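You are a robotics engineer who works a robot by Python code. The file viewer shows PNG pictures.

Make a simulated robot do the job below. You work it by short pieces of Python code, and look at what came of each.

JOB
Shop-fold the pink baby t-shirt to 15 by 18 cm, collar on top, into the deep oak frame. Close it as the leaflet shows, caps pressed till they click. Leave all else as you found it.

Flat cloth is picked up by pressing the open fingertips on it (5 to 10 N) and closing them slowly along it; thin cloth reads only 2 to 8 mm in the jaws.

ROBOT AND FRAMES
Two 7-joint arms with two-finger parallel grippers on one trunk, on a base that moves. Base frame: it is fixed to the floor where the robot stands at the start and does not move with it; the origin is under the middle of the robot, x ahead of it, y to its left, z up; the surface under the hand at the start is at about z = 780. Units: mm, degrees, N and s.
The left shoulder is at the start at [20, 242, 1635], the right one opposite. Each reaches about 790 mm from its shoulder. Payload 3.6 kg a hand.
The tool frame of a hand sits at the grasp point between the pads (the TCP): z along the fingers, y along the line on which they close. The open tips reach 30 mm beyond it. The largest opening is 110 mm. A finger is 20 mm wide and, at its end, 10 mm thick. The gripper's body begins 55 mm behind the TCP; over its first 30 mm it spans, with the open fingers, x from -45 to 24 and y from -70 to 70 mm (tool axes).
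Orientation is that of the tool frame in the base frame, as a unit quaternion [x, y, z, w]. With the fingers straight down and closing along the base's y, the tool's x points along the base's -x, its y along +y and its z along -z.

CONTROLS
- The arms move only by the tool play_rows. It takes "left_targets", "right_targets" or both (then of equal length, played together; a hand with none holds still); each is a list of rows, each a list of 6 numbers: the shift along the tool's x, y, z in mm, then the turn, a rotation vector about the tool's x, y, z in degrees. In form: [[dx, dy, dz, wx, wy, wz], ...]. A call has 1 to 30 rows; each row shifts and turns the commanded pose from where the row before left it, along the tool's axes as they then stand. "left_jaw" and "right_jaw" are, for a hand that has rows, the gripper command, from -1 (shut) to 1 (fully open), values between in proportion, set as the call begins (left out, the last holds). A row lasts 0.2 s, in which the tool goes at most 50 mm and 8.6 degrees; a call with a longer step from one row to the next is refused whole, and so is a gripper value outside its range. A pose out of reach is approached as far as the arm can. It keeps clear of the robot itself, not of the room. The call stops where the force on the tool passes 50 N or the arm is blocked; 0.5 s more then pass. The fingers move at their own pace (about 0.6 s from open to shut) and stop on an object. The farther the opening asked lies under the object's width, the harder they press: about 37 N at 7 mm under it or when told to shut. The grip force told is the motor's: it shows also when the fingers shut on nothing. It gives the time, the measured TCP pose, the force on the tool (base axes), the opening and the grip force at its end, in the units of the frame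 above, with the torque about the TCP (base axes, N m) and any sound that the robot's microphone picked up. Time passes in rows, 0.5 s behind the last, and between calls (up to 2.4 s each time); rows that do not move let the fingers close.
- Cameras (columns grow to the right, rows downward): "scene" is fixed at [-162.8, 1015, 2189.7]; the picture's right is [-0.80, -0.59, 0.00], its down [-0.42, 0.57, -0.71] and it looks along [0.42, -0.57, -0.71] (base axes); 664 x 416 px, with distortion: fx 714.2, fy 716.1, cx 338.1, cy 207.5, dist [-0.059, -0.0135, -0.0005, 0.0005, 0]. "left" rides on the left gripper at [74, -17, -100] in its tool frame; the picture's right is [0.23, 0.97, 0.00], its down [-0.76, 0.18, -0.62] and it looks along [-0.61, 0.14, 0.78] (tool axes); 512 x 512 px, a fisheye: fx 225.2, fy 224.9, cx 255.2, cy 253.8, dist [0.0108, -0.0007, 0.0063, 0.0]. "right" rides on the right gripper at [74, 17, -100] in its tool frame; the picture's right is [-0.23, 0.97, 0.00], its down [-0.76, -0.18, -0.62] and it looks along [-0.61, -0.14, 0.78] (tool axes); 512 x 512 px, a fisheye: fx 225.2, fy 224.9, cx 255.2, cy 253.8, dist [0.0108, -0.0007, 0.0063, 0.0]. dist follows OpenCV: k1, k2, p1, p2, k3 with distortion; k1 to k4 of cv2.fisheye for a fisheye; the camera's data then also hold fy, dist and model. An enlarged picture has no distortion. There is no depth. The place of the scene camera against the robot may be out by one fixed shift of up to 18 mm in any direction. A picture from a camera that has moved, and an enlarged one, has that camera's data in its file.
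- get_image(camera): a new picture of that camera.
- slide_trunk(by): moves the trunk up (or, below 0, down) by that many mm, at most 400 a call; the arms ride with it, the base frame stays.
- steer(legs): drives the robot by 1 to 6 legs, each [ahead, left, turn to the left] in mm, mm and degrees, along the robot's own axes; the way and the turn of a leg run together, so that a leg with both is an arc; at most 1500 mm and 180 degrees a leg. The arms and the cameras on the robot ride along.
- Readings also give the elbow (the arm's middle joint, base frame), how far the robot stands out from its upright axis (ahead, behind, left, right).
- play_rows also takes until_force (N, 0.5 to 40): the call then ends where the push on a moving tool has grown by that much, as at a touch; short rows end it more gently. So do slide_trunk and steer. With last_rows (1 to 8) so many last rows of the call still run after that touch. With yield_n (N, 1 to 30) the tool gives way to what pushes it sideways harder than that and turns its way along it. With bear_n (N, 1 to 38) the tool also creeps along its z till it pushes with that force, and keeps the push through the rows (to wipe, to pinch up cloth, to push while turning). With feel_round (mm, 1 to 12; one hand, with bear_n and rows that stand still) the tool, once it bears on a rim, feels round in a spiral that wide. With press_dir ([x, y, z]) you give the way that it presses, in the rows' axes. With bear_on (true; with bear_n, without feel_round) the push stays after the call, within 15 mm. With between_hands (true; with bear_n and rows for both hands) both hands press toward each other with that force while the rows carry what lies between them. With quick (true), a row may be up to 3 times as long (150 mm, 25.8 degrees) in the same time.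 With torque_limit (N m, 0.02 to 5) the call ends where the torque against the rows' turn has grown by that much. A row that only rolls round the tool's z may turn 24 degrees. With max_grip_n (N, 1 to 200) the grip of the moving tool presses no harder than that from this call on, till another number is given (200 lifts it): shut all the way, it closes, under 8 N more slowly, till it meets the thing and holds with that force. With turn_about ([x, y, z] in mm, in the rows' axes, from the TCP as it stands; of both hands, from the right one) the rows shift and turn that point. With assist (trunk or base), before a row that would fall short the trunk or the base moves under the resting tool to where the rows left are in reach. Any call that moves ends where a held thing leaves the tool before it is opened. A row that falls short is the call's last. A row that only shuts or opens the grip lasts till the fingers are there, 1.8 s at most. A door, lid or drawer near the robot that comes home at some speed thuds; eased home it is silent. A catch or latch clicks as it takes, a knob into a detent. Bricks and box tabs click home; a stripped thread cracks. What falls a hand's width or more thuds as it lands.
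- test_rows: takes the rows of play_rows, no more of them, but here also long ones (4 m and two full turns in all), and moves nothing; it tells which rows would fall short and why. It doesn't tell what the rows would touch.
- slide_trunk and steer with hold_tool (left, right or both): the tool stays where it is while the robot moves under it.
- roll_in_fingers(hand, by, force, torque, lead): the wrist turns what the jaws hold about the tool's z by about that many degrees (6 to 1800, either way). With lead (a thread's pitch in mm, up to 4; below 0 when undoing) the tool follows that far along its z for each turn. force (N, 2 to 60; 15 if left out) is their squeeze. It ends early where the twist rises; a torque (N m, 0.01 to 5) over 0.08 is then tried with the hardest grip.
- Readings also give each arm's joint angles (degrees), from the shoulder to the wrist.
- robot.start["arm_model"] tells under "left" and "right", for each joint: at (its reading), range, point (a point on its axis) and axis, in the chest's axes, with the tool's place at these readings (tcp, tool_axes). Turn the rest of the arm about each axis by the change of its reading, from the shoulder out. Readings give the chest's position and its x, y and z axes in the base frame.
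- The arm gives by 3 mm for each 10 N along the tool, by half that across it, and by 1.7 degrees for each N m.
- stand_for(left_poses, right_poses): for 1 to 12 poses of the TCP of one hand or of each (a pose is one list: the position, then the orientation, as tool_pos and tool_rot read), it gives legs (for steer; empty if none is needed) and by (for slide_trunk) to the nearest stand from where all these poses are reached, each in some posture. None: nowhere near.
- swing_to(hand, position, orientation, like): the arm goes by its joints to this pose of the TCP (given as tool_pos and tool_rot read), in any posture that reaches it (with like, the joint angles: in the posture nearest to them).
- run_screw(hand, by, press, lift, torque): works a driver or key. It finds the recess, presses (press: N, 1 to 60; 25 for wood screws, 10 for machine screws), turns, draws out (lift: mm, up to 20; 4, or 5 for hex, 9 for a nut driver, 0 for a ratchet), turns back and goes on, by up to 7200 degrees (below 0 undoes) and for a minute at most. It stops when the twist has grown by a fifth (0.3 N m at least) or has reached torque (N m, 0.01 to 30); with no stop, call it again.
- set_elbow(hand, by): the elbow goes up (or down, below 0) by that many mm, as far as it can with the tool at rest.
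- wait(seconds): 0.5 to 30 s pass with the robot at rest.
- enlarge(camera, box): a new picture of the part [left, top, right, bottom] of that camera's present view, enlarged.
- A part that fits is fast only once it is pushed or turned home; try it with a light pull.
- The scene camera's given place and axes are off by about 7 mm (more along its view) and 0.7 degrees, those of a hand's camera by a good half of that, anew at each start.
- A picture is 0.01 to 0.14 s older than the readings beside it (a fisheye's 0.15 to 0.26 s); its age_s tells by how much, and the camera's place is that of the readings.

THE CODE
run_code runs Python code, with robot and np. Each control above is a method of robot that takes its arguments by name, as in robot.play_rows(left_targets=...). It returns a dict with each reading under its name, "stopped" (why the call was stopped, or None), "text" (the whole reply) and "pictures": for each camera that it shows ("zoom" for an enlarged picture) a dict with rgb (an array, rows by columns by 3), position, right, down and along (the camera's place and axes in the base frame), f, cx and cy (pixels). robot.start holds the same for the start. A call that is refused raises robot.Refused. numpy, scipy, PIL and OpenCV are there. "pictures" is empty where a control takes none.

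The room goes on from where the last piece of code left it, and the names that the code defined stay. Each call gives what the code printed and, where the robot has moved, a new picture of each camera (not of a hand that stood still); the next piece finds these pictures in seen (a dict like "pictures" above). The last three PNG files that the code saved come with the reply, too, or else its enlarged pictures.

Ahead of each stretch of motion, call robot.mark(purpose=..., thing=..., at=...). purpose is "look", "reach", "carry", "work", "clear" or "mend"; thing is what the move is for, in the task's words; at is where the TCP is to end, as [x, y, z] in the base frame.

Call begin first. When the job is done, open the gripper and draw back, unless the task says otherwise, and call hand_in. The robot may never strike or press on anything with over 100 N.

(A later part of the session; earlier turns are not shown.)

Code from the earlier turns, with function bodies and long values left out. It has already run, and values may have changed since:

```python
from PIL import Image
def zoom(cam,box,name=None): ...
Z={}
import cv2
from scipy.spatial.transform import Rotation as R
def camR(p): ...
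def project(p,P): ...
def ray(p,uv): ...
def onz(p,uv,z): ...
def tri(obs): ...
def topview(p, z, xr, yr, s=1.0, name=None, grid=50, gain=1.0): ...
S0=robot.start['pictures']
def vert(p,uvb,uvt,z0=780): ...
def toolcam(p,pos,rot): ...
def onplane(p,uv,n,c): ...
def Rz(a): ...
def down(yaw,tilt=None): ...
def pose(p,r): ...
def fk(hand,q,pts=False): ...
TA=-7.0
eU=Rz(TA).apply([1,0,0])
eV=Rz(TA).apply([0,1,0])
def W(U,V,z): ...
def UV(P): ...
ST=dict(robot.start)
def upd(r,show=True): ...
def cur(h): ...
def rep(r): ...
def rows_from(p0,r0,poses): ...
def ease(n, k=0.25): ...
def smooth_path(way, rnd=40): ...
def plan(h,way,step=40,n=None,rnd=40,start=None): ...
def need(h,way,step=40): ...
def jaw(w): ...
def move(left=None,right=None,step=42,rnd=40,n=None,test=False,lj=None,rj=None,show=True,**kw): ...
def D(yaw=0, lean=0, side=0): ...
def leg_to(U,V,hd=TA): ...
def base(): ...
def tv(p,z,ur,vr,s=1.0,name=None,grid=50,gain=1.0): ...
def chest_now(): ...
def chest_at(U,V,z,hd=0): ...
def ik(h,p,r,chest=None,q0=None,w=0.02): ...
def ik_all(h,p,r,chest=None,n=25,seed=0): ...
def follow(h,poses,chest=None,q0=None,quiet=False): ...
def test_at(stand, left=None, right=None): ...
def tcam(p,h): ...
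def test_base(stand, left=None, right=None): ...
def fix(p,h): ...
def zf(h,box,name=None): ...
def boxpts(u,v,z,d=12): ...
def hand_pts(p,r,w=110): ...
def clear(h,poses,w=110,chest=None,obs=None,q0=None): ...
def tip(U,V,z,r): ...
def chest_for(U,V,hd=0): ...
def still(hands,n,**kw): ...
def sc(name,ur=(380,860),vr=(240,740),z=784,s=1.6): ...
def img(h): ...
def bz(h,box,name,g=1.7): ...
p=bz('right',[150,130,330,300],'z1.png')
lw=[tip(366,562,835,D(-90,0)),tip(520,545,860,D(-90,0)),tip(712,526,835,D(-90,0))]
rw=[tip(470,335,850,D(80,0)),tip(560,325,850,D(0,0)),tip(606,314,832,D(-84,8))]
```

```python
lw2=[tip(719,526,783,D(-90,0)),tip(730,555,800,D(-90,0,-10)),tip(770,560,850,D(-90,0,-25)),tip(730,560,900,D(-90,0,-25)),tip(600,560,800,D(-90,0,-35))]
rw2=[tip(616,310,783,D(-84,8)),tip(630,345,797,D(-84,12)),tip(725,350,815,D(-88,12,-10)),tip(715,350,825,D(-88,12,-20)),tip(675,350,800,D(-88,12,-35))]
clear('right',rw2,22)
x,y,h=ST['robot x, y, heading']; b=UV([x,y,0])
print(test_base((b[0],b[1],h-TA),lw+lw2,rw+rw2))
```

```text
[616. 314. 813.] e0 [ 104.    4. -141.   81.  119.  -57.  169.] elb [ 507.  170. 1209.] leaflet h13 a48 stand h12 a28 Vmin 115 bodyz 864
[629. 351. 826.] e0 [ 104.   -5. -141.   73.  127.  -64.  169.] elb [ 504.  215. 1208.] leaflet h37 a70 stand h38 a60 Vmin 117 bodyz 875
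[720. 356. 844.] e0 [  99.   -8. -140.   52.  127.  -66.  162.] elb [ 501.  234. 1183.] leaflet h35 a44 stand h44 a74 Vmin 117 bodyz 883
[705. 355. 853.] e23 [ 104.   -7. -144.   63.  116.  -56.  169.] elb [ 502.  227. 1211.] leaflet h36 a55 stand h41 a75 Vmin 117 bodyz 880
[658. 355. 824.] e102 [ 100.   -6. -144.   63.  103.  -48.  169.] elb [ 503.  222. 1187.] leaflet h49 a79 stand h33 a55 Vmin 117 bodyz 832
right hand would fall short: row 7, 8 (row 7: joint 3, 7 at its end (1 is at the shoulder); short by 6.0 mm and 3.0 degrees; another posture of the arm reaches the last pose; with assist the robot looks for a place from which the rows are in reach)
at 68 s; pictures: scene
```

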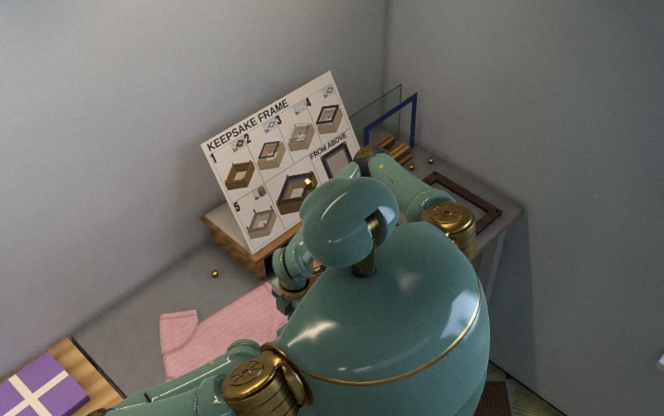

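```python
for ps in [rw2[0],rw2[2],rw2[4],tip(560,325,850,D(0,0))]:
    sol=ik_all('right',*ps,n=60)
    sol=sorted([s for s in sol if s[0][5]<0 and s[0][0]>-30 and s[0][0]<130 and s[0][1]<80],key=lambda s:s[0][2])
    print(UV(ps[0]))
    for q,P in sol[::max(1,len(sol)//9)]: print('   ',np.round(q),np.round(P[3]))
```

```text
[615.56 314.15 812.71]
    [ 105.    2. -144.   81.  121.  -54.  167.] [ 507.  178. 1216.]
    [ 105.    2. -144.   81.  121.  -54.  167.] [ 507.  178. 1216.]
    [ 105.    2. -144.   81.  121.  -55.  168.] [ 507.  177. 1215.]
    [ 104.    4. -141.   81.  119.  -57.  169.] [ 507.  170. 1210.]
    [ 104.    4. -141.   81.  119.  -57.  169.] [ 507.  170. 1210.]
    [ 104.    4. -141.   81.  119.  -57.  169.] [ 507.  170. 1210.]
    [  36.   -3.  -28.   81.   61. -145.  169.] [366. 203. 939.]
    [  36.   -3.  -28.   81.   61. -145.  169.] [366. 203. 939.]
    [  35.   -6.  -25.   81.   57. -145.  166.] [360. 215. 937.]
    [  34.  -10.  -20.   81.   49. -144.  160.] [352. 234. 936.]
    [  33.  -11.  -18.   81.   46. -143.  158.] [349. 242. 936.]
    [  33.  -11.  -18.   81.   45. -143.  158.] [348. 243. 936.]
    [  32.  -15.  -13.   81.   37. -141.  151.] [342. 262. 938.]
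    [  31.  -20.   -7.   81.   28. -138.  144.] [335. 282. 942.]
    [  31.  -20.   -7.   81.   28. -138.  144.] [335. 282. 942.]
[719.58 355.96 843.9 ]
    [  97.   -6. -135.   52.  122.  -69.  164.] [ 502.  226. 1175.]
    [  94.   -3. -126.   52.  114.  -75.  167.] [ 502.  214. 1160.]
    [  94.   -3. -125.   52.  114.  -75.  167.] [ 502.  213. 1160.]
    [  93.   -3. -123.   52.  113.  -76.  167.] [ 502.  211. 1157.]
    [  91.   -1. -118.   52.  108.  -80.  168.] [ 501.  206. 1147.]
    [  69.    0.  -70.   51.   74. -107.  169.] [ 473.  199. 1060.]
    [  62.   -4.  -51.   51.   59. -114.  164.] [ 455.  218. 1033.]
    [  61.   -5.  -48.   51.   57. -114.  164.] [ 453.  221. 1029.]
    [  60.   -6.  -47.   51.   55. -115.  163.] [ 451.  224. 1028.]
    [  55.  -13.  -28.   51.   36. -117.  154.] [ 432.  254. 1013.]
    [  52.  -19.  -15.   51.   21. -115.  147.] [ 420.  279. 1010.]
    [  52.  -19.  -15.   51.   21. -115.  146.] [ 420.  279. 1010.]
    [  52.  -20.  -12.   51.   18. -114.  145.] [ 418.  284. 1011.]
    [  52.  -20.  -12.   51.   17. -114.  145.] [ 418.  285. 1011.]
    [  52.  -20.  -12.   51.   17. -114.  145.] [ 418.  285. 1011.]
[657.62 354.51 824.04]
    [  66.   16.  -91.   89.   53. -100. -163.] [ 457.  115. 1039.]
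    [  38.    7.  -53.   89.   28. -106.  169.] [368. 159. 939.]
    [  38.    7.  -53.   89.   28. -106.  169.] [368. 159. 939.]
    [  38.    7.  -53.   89.   28. -106.  169.] [368. 159. 939.]
    [  35.    4.  -49.   89.   24. -106.  165.] [356. 171. 931.]
    [  34.    3.  -46.   89.   22. -105.  161.] [348. 179. 927.]
    [  26.   -7.  -33.   89.    8. -100.  147.] [314. 224. 914.]
    [ 21. -15. -23.  89.  -3. -94. 135.] [290. 265. 916.]
    [ 20. -20. -18.  89.  -8. -90. 128.] [280. 287. 921.]
[560. 325. 880.]
    [ 111.   16. -132.  104.  111.  -59.   97.] [ 496.  109. 1252.]
    [ 109.   17. -129.  104.  110.  -62.   98.] [ 496.  100. 1241.]
    [ 109.   18. -129.  104.  110.  -63.   98.] [ 496.  100. 1240.]
    [ 84.  27. -97. 104. 104. -96. 107.] [ 475.   54. 1127.]
    [ 81.  28. -94. 104. 104. -99. 108.] [ 471.   53. 1115.]
    [  79.   28.  -91.  104.  103. -102.  109.] [ 468.   53. 1105.]
    [  78.   28.  -90.  104.  103. -103.  109.] [ 467.   53. 1103.]
    [  65.   26.  -74.  104.  103. -120.  112.] [ 445.   60. 1049.]
    [  54.   22.  -60.  104.  103. -136.  116.] [ 421.   80. 1004.]
    [  49.   18.  -53.  104.  104. -146.  119.] [406.  96. 982.]
    [  48.   18.  -52.  104.  105. -147.  119.] [405.  97. 980.]
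    [  43.   13.  -44.  104.  109. -161.  125.] [388. 121. 958.]
at 68 s; pictures: none, as the robot has not moved
```

```python
def LU(a,r): return R.from_rotvec(-a*eV,degrees=True)*r   # hand body leans toward the robot (-U)
def LV(b,r): return R.from_rotvec(-b*eU,degrees=True)*r   # hand body leans to the left (+V)
rw=[tip(480,335,845,D(85,0)),tip(606,302,825,D(55,0))]
rw2=[tip(611,297,783,D(55,0)),tip(625,340,797,LU(5,D(55,0))),tip(725,350,815,LU(20,D(55,0))),tip(715,350,825,LU(25,D(55,0))),tip(675,350,800,LU(32,D(55,0)))]
clear('right',rw+rw2,22)
t=test_base((b[0],b[1],h-TA),lw+lw2,rw+rw2); print(t)
if 'every row' in t:
    move(left=lw,right=rw,step=44,rnd=30)
    tv(zf('left',[150,110,370,320]),785,(660,790),(440,600),4,'z1.png',grid=10,gain=1.3)
    tv(zf('right',[150,110,370,320]),785,(560,680),(250,370),4,'z2.png',grid=10,gain=1.3)
```

```text
[480. 335. 875.] e0 [  89.   27. -108.  119.   99.  -89.   37.] elb [ 481.   58. 1148.] leaflet h165 a192 stand h131 a161 Vmin 3 bodyz 930
[606. 302. 855.] e0 [  87.   26. -104.   92.  104.  -85.   38.] elb [ 480.   59. 1140.] leaflet h32 a66 stand h8 a65 Vmin 4 bodyz 910
[611. 297. 813.] e0 [  83.   25. -105.   86.  100.  -81.   34.] elb [ 477.   66. 1115.] leaflet h11 a43 stand h7 a24 Vmin 11 bodyz 868
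[622. 340. 827.] e0 [  84.   19. -105.   85.   96.  -81.   40.] elb [ 487.   97. 1119.] leaflet h34 a60 stand h19 a46 Vmin 42 bodyz 877
[715. 350. 843.] e0 [  85.   13. -104.   72.   83.  -73.   35.] elb [ 494.  127. 1122.] leaflet h12 a26 stand h27 a55 Vmin 72 bodyz 875
[702. 350. 852.] e0 [  85.   16. -105.   81.   75.  -74.   44.] elb [ 493.  112. 1127.] leaflet h12 a40 stand h27 a59 Vmin 57 bodyz 877
[659. 350. 825.] e0 [  81.   19. -107.   92.   59.  -78.   60.] elb [ 482.   96. 1101.] leaflet h36 a68 stand h26 a42 Vmin 41 bodyz 841
refused give rows for one hand, or as many for the one as for the other
at 68 s; pictures: none, as the robot has not moved
```

```python
rw=[tip(480,335,845,D(85,0)),tip(545,318,845,D(70,0)),tip(606,302,825,D(55,0))]
t=test_base((b[0],b[1],h-TA),lw+lw2,rw+rw2); print(t)
if 'every row' in t:
    move(left=lw,right=rw,step=44,rnd=30)
    tv(zf('left',[150,110,370,320]),785,(660,790),(440,600),4,'z1.png',grid=10,gain=1.3)
    tv(zf('right',[150,110,370,320]),785,(560,680),(250,370),4,'z2.png',grid=10,gain=1.3)
```

```text
every row is in reach
t 70.8 stopped: None
  left UVz [712.48 526.25 863.7 ] z [-0.  0. -1.] x [0. 1. 0.] F [0.1, 0.1, -0.2] w 22.1 g 0.0
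  right UVz [605.28 302.22 854.4 ] z [-0.01 -0.   -1.  ] x [-0.57 -0.82  0.  ] F [-2.3, 0.4, -0.1] w 21.8 g 0.0
  > left joints allow a turn about the tool's z of: [150.0, -190.0]
  > right joints allow a turn about the tool's z of: [150.0, -210.0]
at 71 s; pictures: scene, right, left, z1.png, z2.png
```

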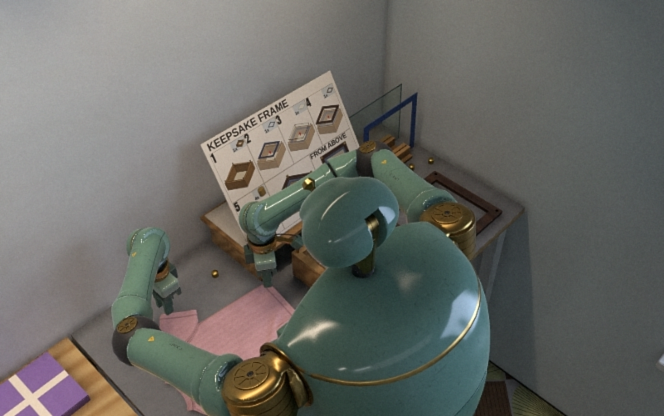

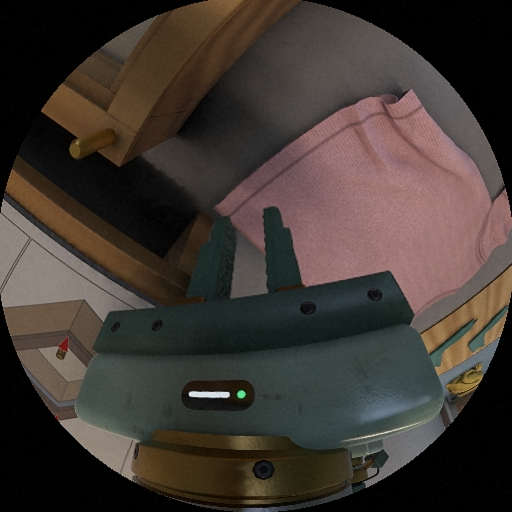

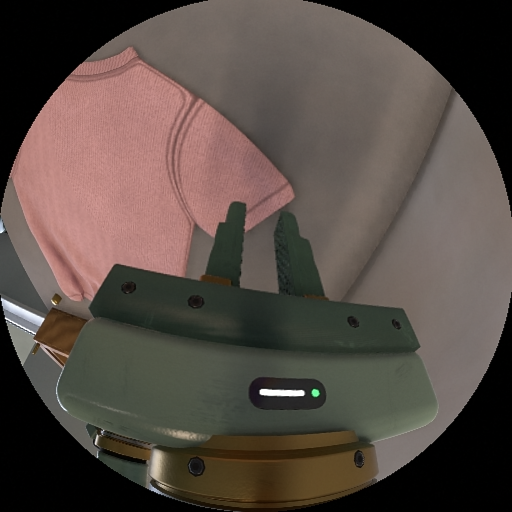

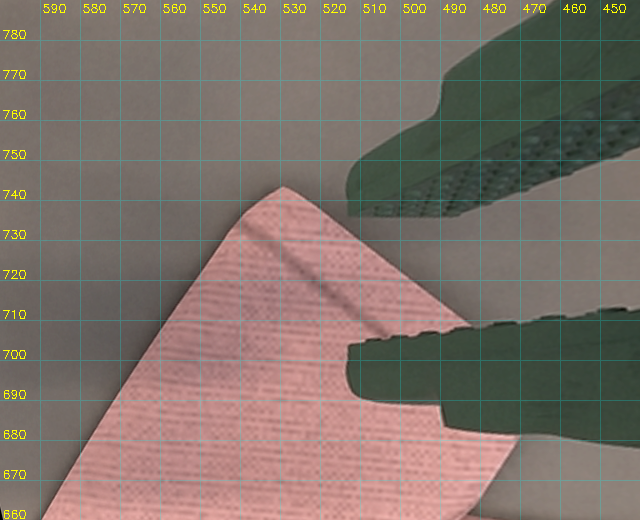

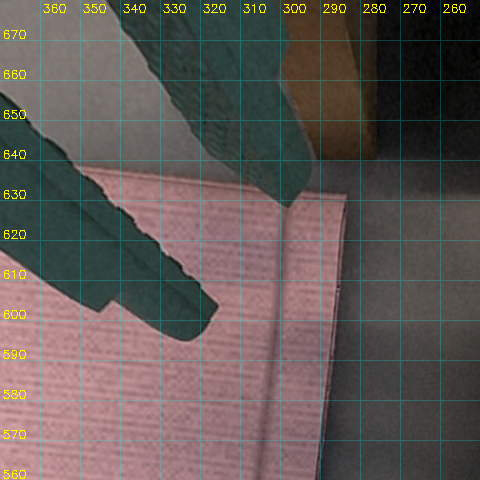

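```python
move(left=[tip(723,528,791,D(-90,0))],right=[tip(612,298.5,791,LU(3,D(55,0)))],step=22,show=False)
still(['left','right'],5,bear_n=7)
still(['left','right'],5,bear_n=7,left_jaw=-1,right_jaw=-1,max_grip_n=25)
bz('left',[190,150,340,290],'z1.png'); bz('right',[170,150,320,290],'z2.png');
```

```text
t 73.1 stopped: None
  left UVz [721.57 527.67 811.8 ] z [ 0. -0. -1.] x [-0.01  1.   -0.  ] F [0.6, 0.4, 6.3] w 22.1 g 0.1
  right UVz [608.48 298.28 823.3 ] z [ 0.07  0.   -1.  ] x [-0.57 -0.82 -0.04] F [-7.4, -0.6, 5.9] w 21.4 g 0.0
  > left joints allow a turn about the tool's z of: [140.0, -200.0]
  > right joints allow a turn about the tool's z of: [130.0, -210.0]
t 79.5 stopped: None
  left UVz [721.83 527.2  811.8 ] z [ 0.01 -0.01 -1.  ] x [-0.01  1.   -0.01] F [1.1, 0.3, 8.0] w 0.0 g 9.8
  right UVz [610.06 298.57 823.6 ] z [ 0.07  0.   -1.  ] x [-0.58 -0.82 -0.04] F [-4.2, -1.1, 5.2] w 0.0 g 29.3
  > left joints allow a turn about the tool's z of: [140.0, -200.0]
  > right joints allow a turn about the tool's z of: [130.0, -210.0]
at 80 s; pictures: scene, right, left, z1.png, z2.png
```

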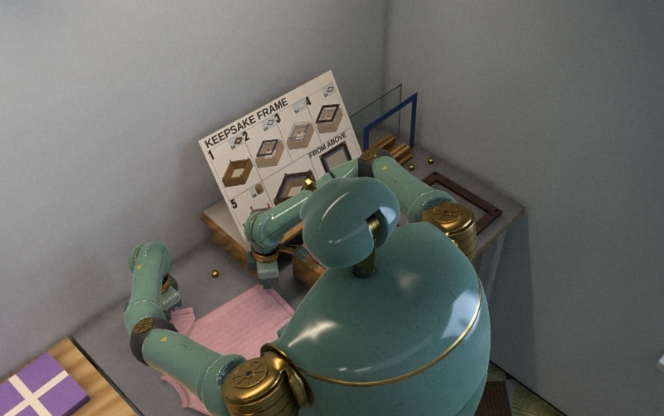

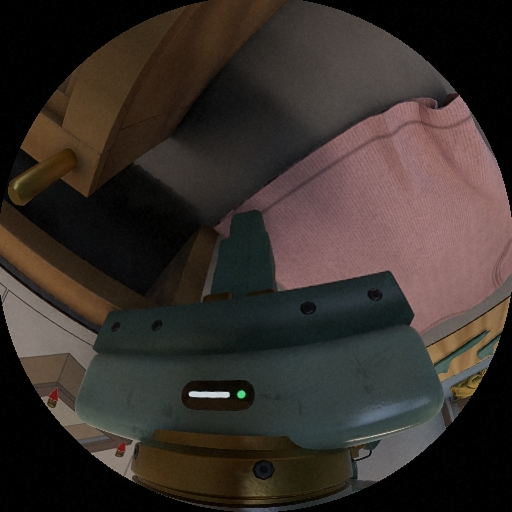

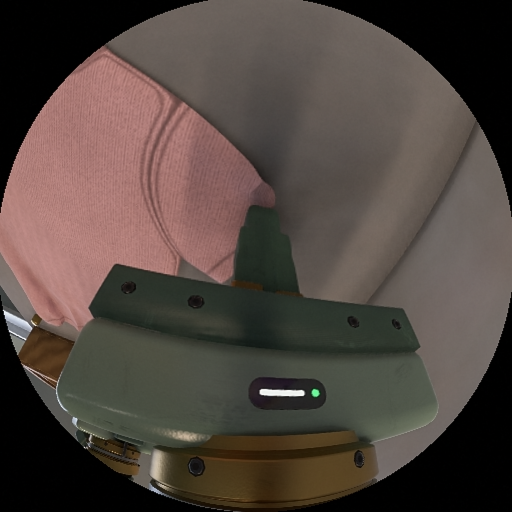

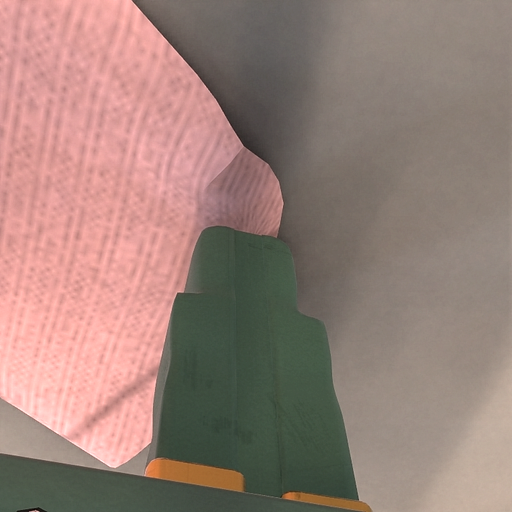

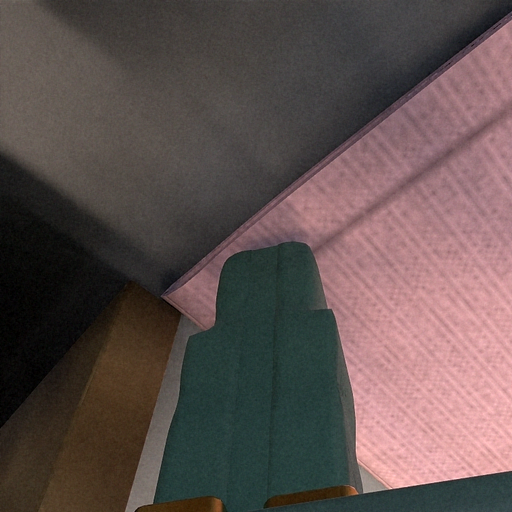

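```python
bz('scene',[190,120,330,300],'z1.png',1.3); bz('scene',[225,195,305,295],'z2.png',1.5)
a=S0['scene']['rgb'];b_=robot.get_image(camera='scene')['pictures']['scene']['rgb']
Image.fromarray(cv2.resize(np.hstack([a[60:290,190:380],b_[60:290,190:380]]),None,fx=3,fy=3,interpolation=cv2.INTER_CUBIC)).save('z3.png')
print(ST['right_ft_torque'],ST['right_force'],ST['right_joint angles'])
```

```text
[0.1, -0.37, -0.03] [-4.2, -1.1, 5.2] [83.8, 26.3, -105.2, 90.9, 95.3, -80.2, 38.4]
at 80 s; pictures: z1.png, z2.png, z3.png
```

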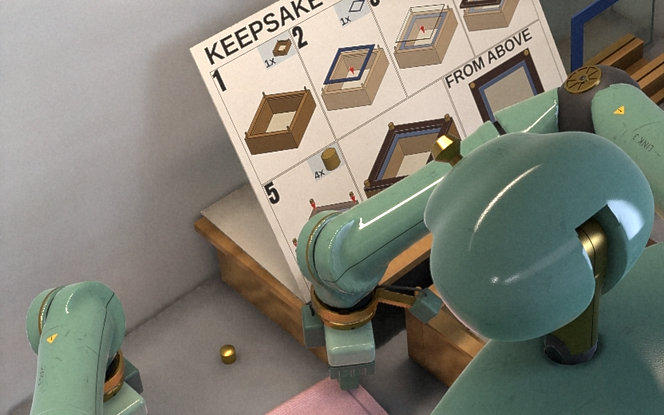

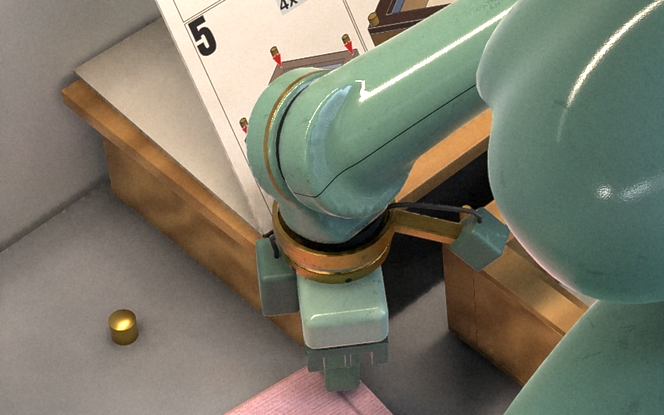

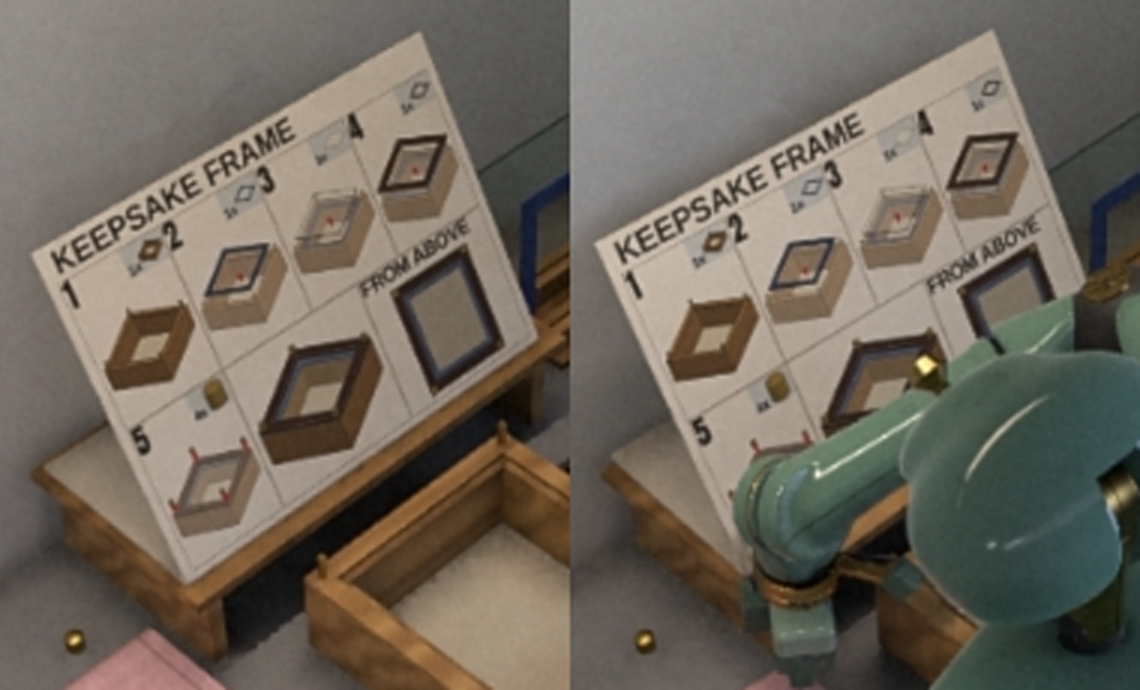

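```python
robot.mark(purpose="mend",thing="pink baby t-shirt (pinch missed at the far edge)",at=list(W(605,335,845)))
move(left=[tip(720,528,800,D(-90,0)),tip(712,524,815,D(-90,0))],right=[tip(598,305,815,LU(3,D(57,0))),tip(606,326,818,LV(15,D(84,0)))],step=30,rnd=10,lj=28,rj=28)
pr_=bz('right',[0,130,230,400],'z1.png',1.8); ps_=bz('scene',[190,190,310,290],'z2.png',1.3)
tv(zf('left',[150,110,370,320]),785,(660,790),(440,600),4,'z3.png',grid=10,gain=1.3);
```

```text
t 82.0 stopped: None
  left UVz [713.69 524.59 840.8 ] z [-0.01  0.01 -1.  ] x [0.   1.   0.01] F [0.0, -0.4, -0.2] w 28.1 g 0.1
  right UVz [607.04 333.87 844.2 ] z [-0.01 -0.26 -0.96] x [-0.1  -0.96  0.26] F [0.2, -0.1, -0.3] w 28.1 g 0.1
  > left joints allow a turn about the tool's z of: [150.0, -190.0]
  > right joints allow a turn about the tool's z of: [170.0, -200.0]
at 82 s; pictures: scene, right, left, z1.png, z2.png, z3.png
```

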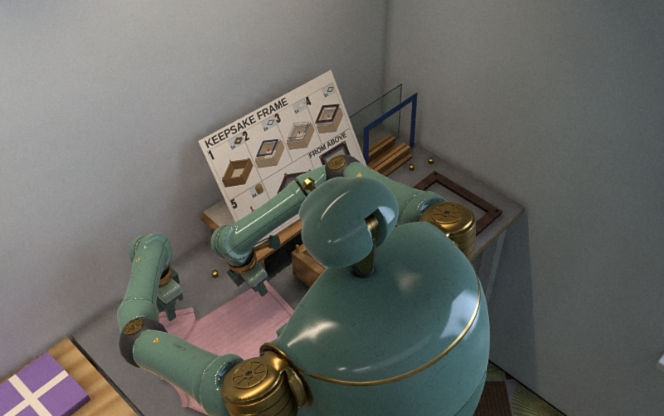

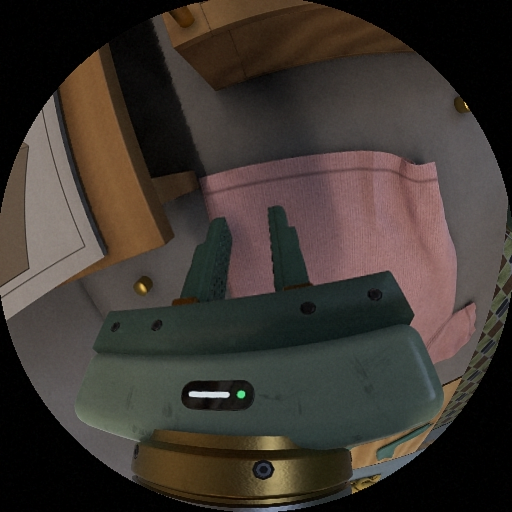

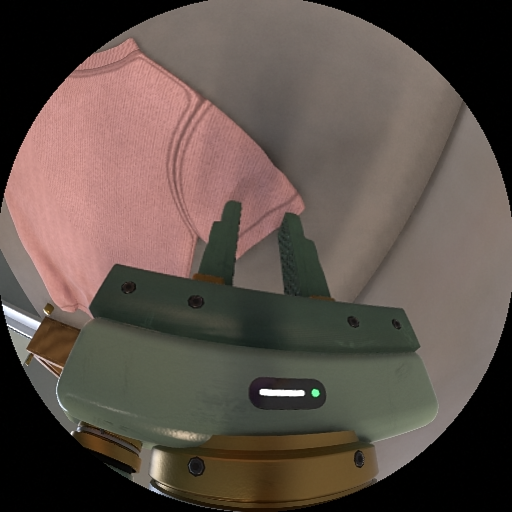

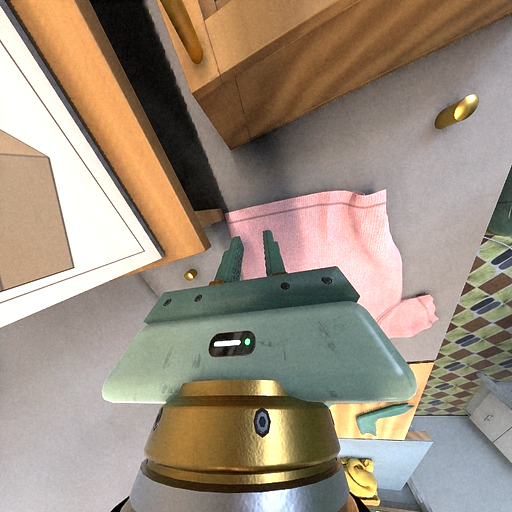

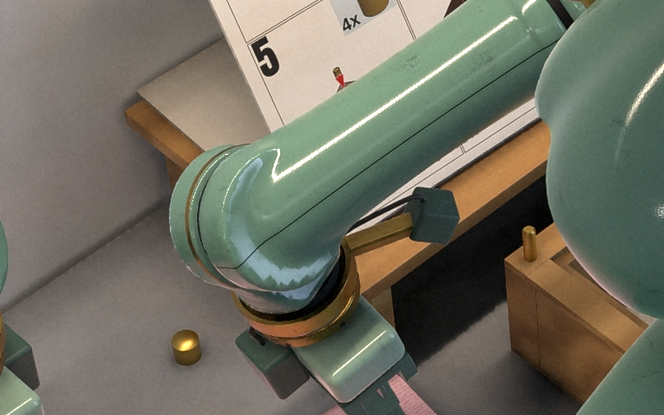

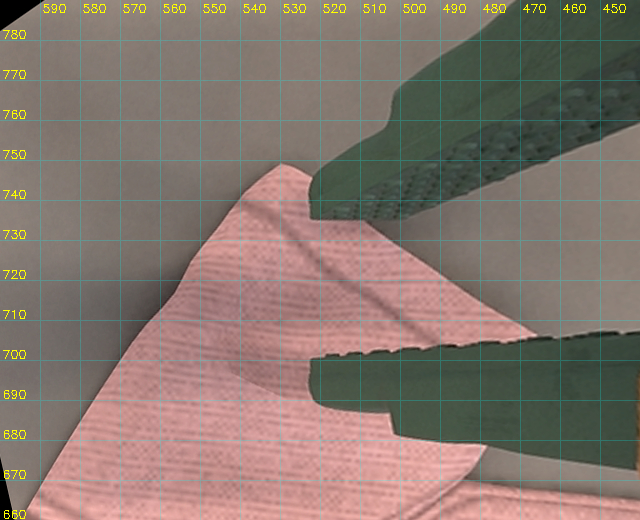

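```python
X,e=tri([(pr_,(197,255)),(Z['stand'],(357,296))]); print('stand top corner',UV(X),e)
X2,e=tri([(pr_,(210,246)),(Z['stand'],(359,306))]); print('lower',UV(X2),e)
zt=X[2]
print('leaflet BL now',UV(onz(pr_,(163,258),zt+2)),'along',UV(onz(pr_,(70,105),zt+2)))
print('pin',tri([(pr_,(197,60)),(Z['stand'],(529,258))]), UV(tri([(pr_,(197,60)),(Z['stand'],(529,258))])[0]))
print('box FL bottom',UV(onz(pr_,(231,149),780)))
ps=robot.get_image(camera='scene')['pictures']['scene']
BL=UV(onz(pr_,(163,258),zt+2)); 
TL=UV(onplane(ps,(197,141),eV,BL[1]+8)); TR=UV(onz(ps,(331,70),TL[2])); BR=UV(onz(S0['scene'],(369,177),zt)); print(TL,TR,BR)
a,b2=np.meshgrid(np.linspace(0,1,30),np.linspace(0,1,45)); a=a.reshape(-1,1); b2=b2.reshape(-1,1)
OBS={'leaflet':(BL*(1-a)+TL*a)*(1-b2)+(BR*(1-a)+TR*a)*b2,'stand':boxpts((UV(X)[0],860),(BR[1]-15,UV(X)[1]),(zt-12,zt),8)}
def hand_pts(p,r,w=110):
    pts=[boxpts((-26,26),(-56,56),(-110,-55),12),boxpts((-50,-24),(-25,25),(-125,-55),12),boxpts((-12,12),(-w/2-15,-w/2),(-55,0),10),boxpts((-12,12),(w/2,w/2+15),(-55,0),10),boxpts((-10,10),(-w/2-10,-w/2),(0,30),10),boxpts((-10,10),(w/2,w/2+10),(0,30),10),boxpts((52,100),(-40,40),(-130,-78),12)]
    return UV(r.apply(np.vstack(pts))+p)
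tv(img('right'),785,(420,700),(260,420),3,'z1.png',grid=20,gain=1.3)
rw2=[tip(616,322,783,LV(15,D(84,0))),tip(625,360,797,LV(15,D(84,0))),tip(680,372,805,LU(12,LV(12,D(88,0)))),tip(725,372,815,LU(20,LV(10,D(90,0)))),tip(715,372,825,LU(25,LV(10,D(90,0)))),tip(675,372,800,LU(32,LV(10,D(90,0))))]
clear('right',rw2,28)
```

```text
stand top corner [633.24 307.78 881.92] [3.4, 3.4]
lower [631.53 306.86 869.46] [0.2, 0.2]
leaflet BL now [662.99 302.09 883.92] along [656.72 217.87 883.92]
pin (array([615.41, 131.03, 854.96]), [0.8, 0.8]) [594.85 205.05 854.96]
box FL bottom [601.22 220.45 780.  ]
[ 790.48  310.09 1165.42] [ 763.98  -95.84 1165.42] [ 630.15 -101.83  881.92]
[616. 330. 812.] e0 [  84.   10. -109.   75.  105.  -96.   16.] elb [ 495.  145. 1115.] leaflet h16 a32 stand h7 a17 Vmin 90 bodyz 852
[625. 368. 826.] e0 [  85.    3. -108.   68.  109.  -99.   15.] elb [ 497.  181. 1119.] leaflet h23 a60 stand h40 a54 Vmin 117 bodyz 866
[674. 378. 834.] e0 [  85.    2. -107.   65.   96.  -90.   10.] elb [ 498.  186. 1122.] leaflet h6 a55 stand h39 a61 Vmin 117 bodyz 866
[715. 377. 843.] e0 [  86.    2. -107.   61.   88.  -83.    6.] elb [ 498.  188. 1125.] leaflet h3 a45 stand h33 a61 Vmin 117 bodyz 868
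[703. 377. 852.] e0 [  87.    5. -109.   71.   82.  -84.   16.] elb [ 501.  173. 1133.] leaflet h5 a50 stand h36 a64 Vmin 117 bodyz 871
[659. 377. 825.] e0 [  85.    7. -114.   83.   70.  -88.   33.] elb [ 496.  161. 1116.] leaflet h34 a69 stand h30 a52 Vmin 106 bodyz 835
at 82 s; pictures: z1.png
```

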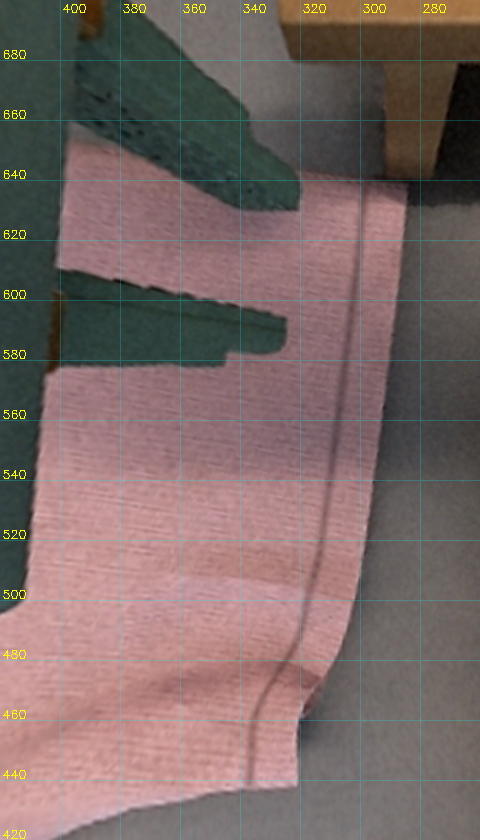

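```python
def hand_pts(p,r,w=110,h='right'):
    cy=(-5,40) if h=='right' else (-40,5)
    pts=[boxpts((-26,26),(-56,56),(-110,-55),12),boxpts((-50,-24),(-25,25),(-125,-55),12),boxpts((-12,12),(-w/2-15,-w/2),(-55,0),10),boxpts((-12,12),(w/2,w/2+15),(-55,0),10),boxpts((-10,10),(-w/2-10,-w/2),(0,30),10),boxpts((-10,10),(w/2,w/2+10),(0,30),10),boxpts((56,104),cy,(-135,-82),12)]
    return UV(r.apply(np.vstack(pts))+p)
rq=LV(15,D(84,0))
clear('right',[tip(624,327,785,rq)],28)
robot.mark(purpose="reach",thing="pink baby t-shirt (far sleeve and far hem corner)",at=list(W(718,527,813)))
move(left=[tip(719,527,791,D(-90,0))],right=[tip(624,327,794,rq)],step=22,show=False)
still(['left','right'],5,bear_n=7)
bz('left',[190,150,340,290],'z1.png'); bz('right',[170,150,320,290],'z2.png');
```

```text
[624. 335. 814.] e0 [  84.    9. -108.   72.  106.  -97.   14.] elb [ 496.  153. 1115.] leaflet h20 a31 stand h12 a20 Vmin 98 bodyz 854
t 84.7 stopped: None
  left UVz [718.51 527.19 811.9 ] z [ 0.  0. -1.] x [-0.01  1.    0.  ] F [-1.0, 1.1, 6.3] w 28.1 g 0.1
  right UVz [623.31 332.64 814.3 ] z [-0.   -0.26 -0.97] x [-0.1  -0.96  0.25] F [0.9, 0.8, 7.6] w 27.8 g 0.0
  > left joints allow a turn about the tool's z of: [140.0, -200.0]
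  > right joints allow a turn about the tool's z of: [170.0, -190.0]
at 85 s; pictures: scene, right, left, z1.png, z2.png
```

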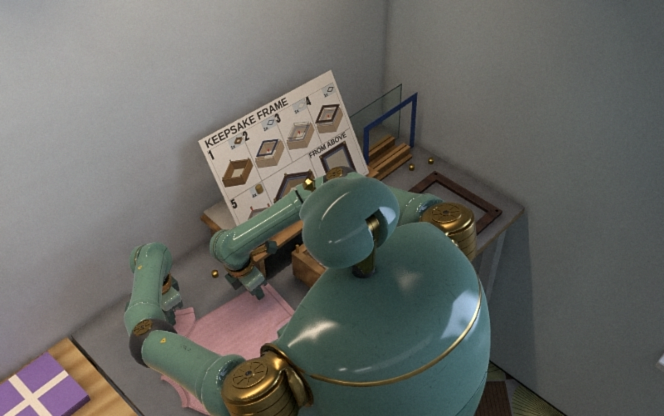

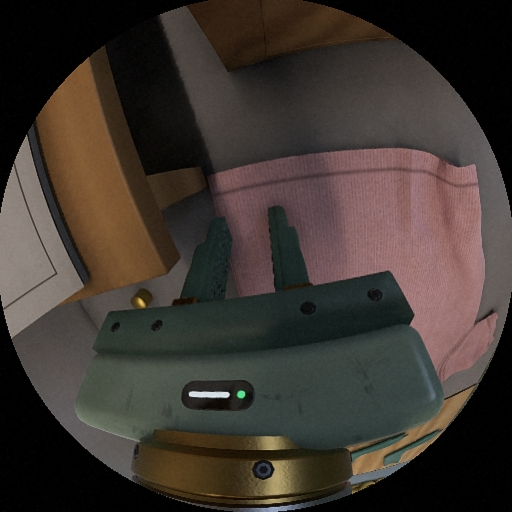

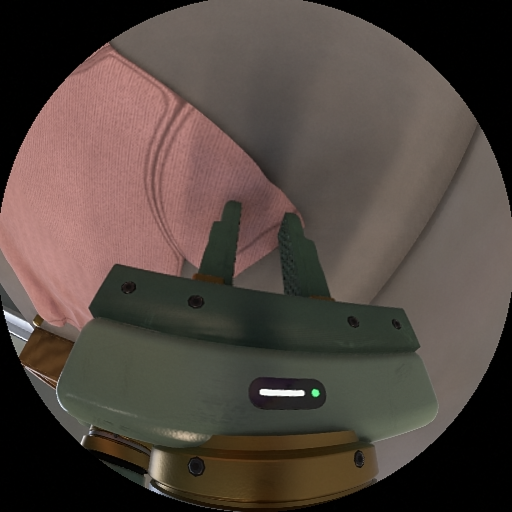

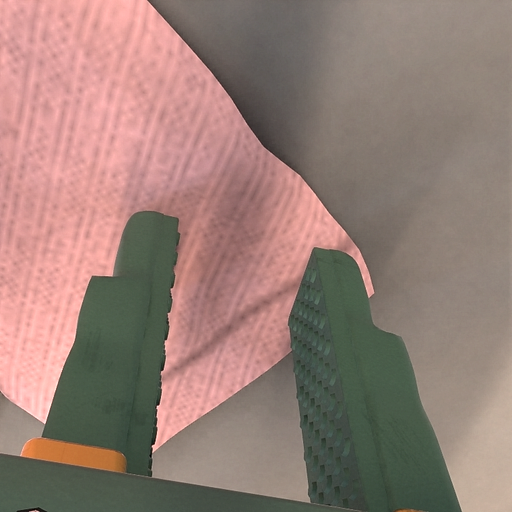

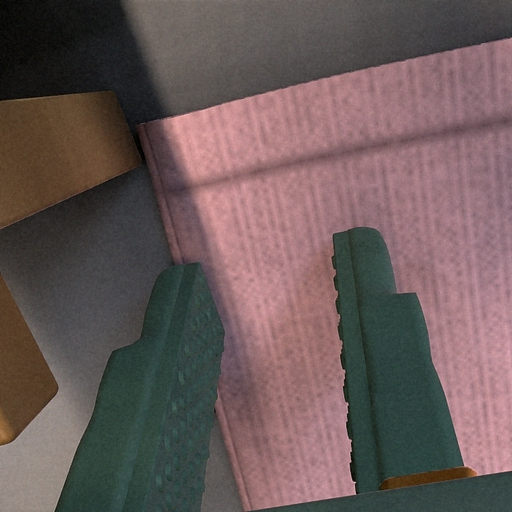

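```python
still(['left','right'],5,bear_n=7,left_jaw=-1,right_jaw=-1,max_grip_n=25)
bz('left',[190,150,340,290],'z1.png'); bz('right',[170,150,320,290],'z2.png');
```

```text
t 87.0 stopped: None
  left UVz [718.52 527.09 811.8 ] z [ 0.   -0.01 -1.  ] x [-0.01  1.   -0.01] F [-0.9, -0.7, 7.8] w 1.9 g 21.9
  right UVz [622.91 332.59 814.  ] z [ 0.   -0.26 -0.97] x [-0.11 -0.96  0.26] F [1.1, 0.2, 4.8] w 2.4 g 23.8
  > left joints allow a turn about the tool's z of: [140.0, -200.0]
  > right joints allow a turn about the tool's z of: [170.0, -190.0]
at 87 s; pictures: scene, right, left, z1.png, z2.png
```

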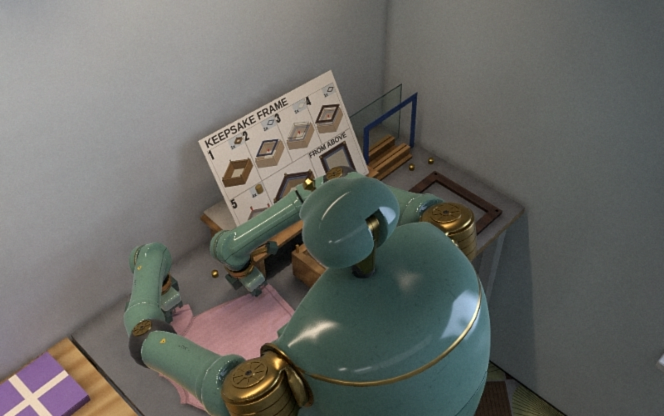

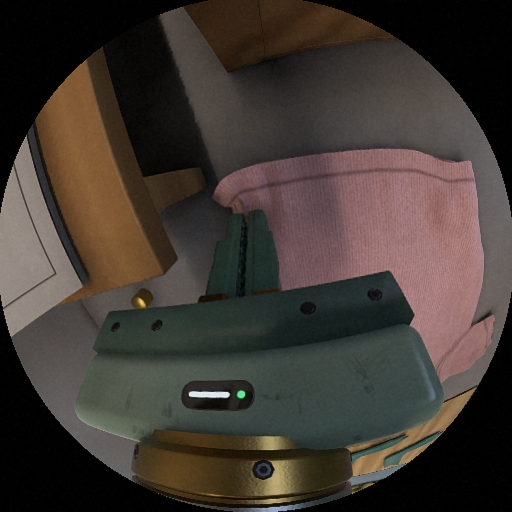

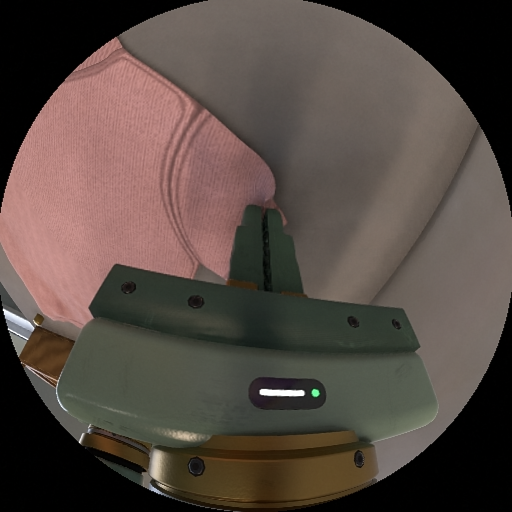

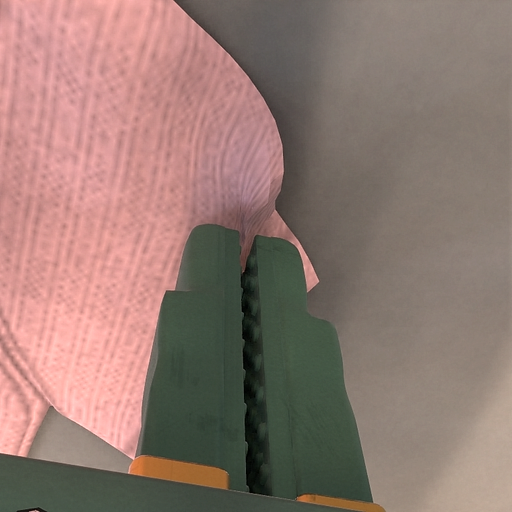

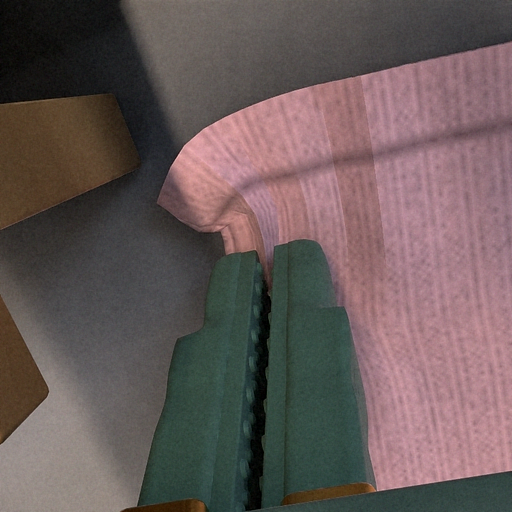

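```python
robot.mark(purpose="mend",thing="pink baby t-shirt: draw it flat",at=list(W(770,588,850)))
rw=[tip(624,335,803,rq),tip(630,368,810,rq),tip(660,378,813,LU(8,LV(15,D(86,0)))),tip(714,378,820,LU(18,LV(15,D(90,0))))]
lw=[tip(719,537,801,D(-90,0)),tip(724,571,808,LU(3,D(-90,0))),tip(745,584,815,LU(12,D(-88,0))),tip(782,589,825,LU(24,D(-84,0)))]
clear('right',rw,5)
t=move(left=lw,right=rw,test=True,step=22)
if 'every row' in t['text']: move(left=lw,right=rw,step=24,rnd=12)
tv(img('right'),785,(400,760),(280,640),2.2,'z1.png',grid=25,gain=1.2); sc('z2.png');
```

```text
[624. 343. 832.] e0 [  86.    8. -108.   73.  108.  -99.   16.] elb [ 497.  156. 1125.] leaflet h25 a42 stand h22 a37 Vmin 101 bodyz 872
[630. 376. 839.] e0 [  85.    2. -107.   66.  110. -101.   15.] elb [ 497.  189. 1125.] leaflet h58 a67 stand h55 a67 Vmin 117 bodyz 879
[656. 386. 842.] e0 [  86.    0. -107.   64.  103.  -97.   14.] elb [ 497.  200. 1126.] leaflet h48 a72 stand h61 a77 Vmin 117 bodyz 875
[705. 386. 848.] e0 [  86.   -2. -109.   57.   93.  -90.    8.] elb [ 495.  213. 1127.] leaflet h15 a64 stand h52 a78 Vmin 117 bodyz 870
11 rows: every row is in reach
t 89.5 stopped: None
  left UVz [769.42 588.46 849.2 ] z [ 0.4   0.01 -0.92] x [-0.09  1.   -0.03] F [-0.1, -0.2, -0.2] w 1.9 g 22.7
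  right UVz [705.35 384.93 844.7 ] z [ 0.29 -0.25 -0.92] x [-0.08 -0.97  0.24] F [-0.4, 0.4, -0.6] w 2.4 g 24.1
  > left joints allow a turn about the tool's z of: [160.0, -190.0]
  > right joints allow a turn about the tool's z of: [160.0, -180.0]
at 90 s; pictures: scene, right, left, z1.png, z2.png
```

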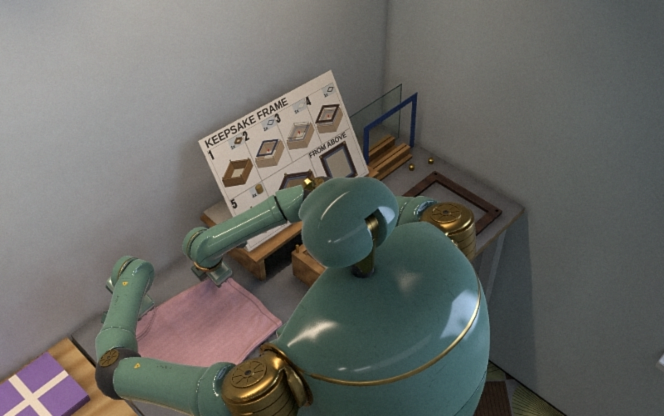

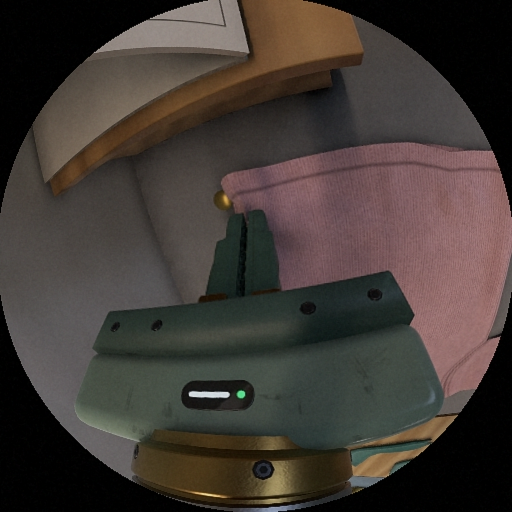

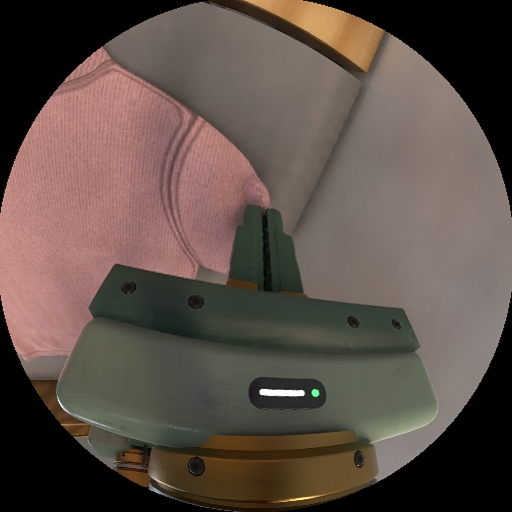

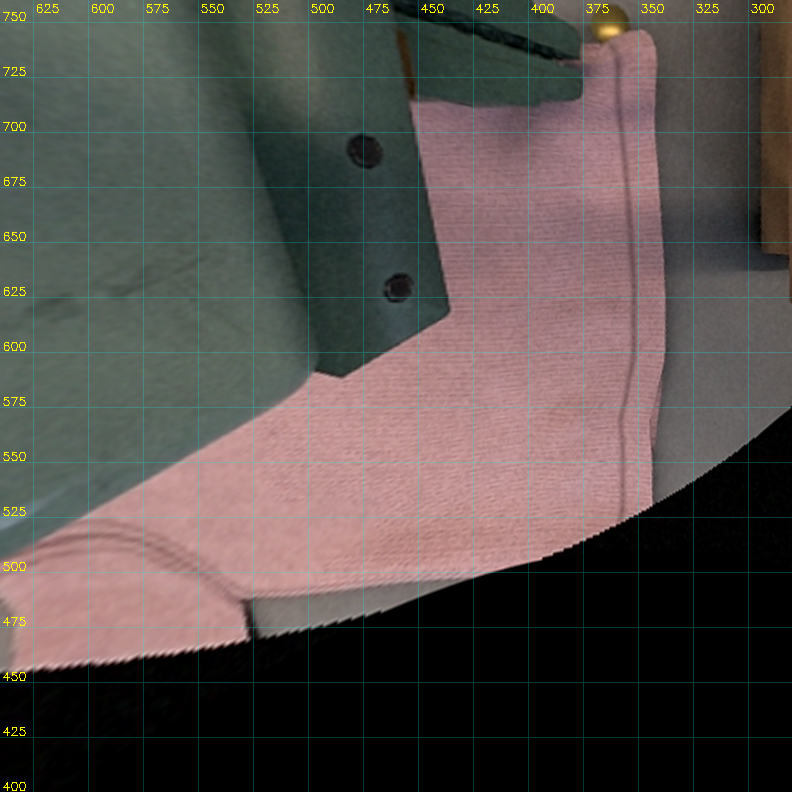

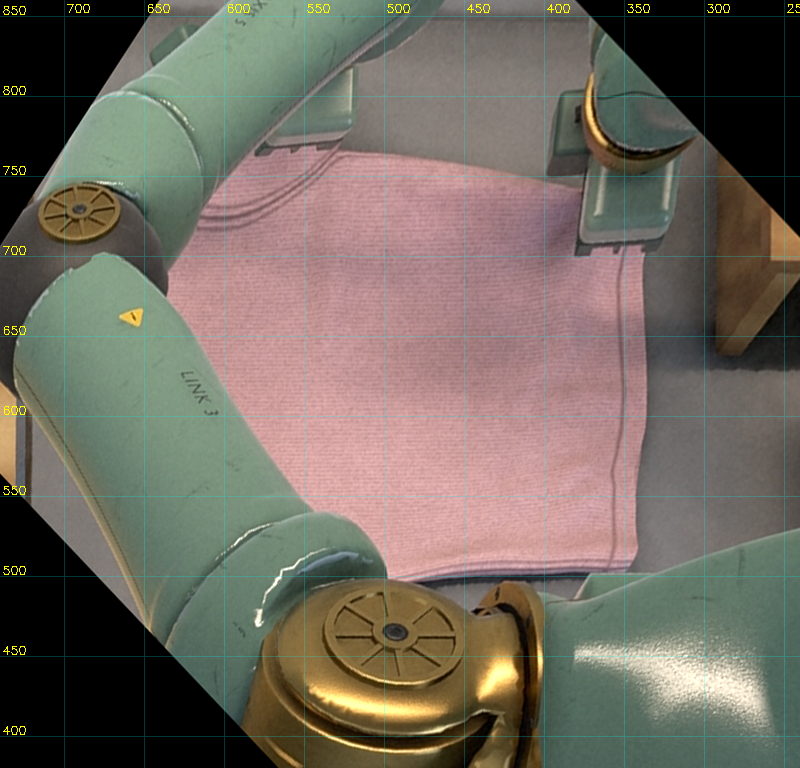

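```python
bz('scene',[235,290,305,360],'z1.png',1.3)
tv(img('left'),785,(450,800),(380,730),2.2,'z2.png',grid=25,gain=1.2)
bz('right',[400,130,512,420],'z3.png',1.3);
```

```text
at 90 s; pictures: z1.png, z2.png, z3.png
```

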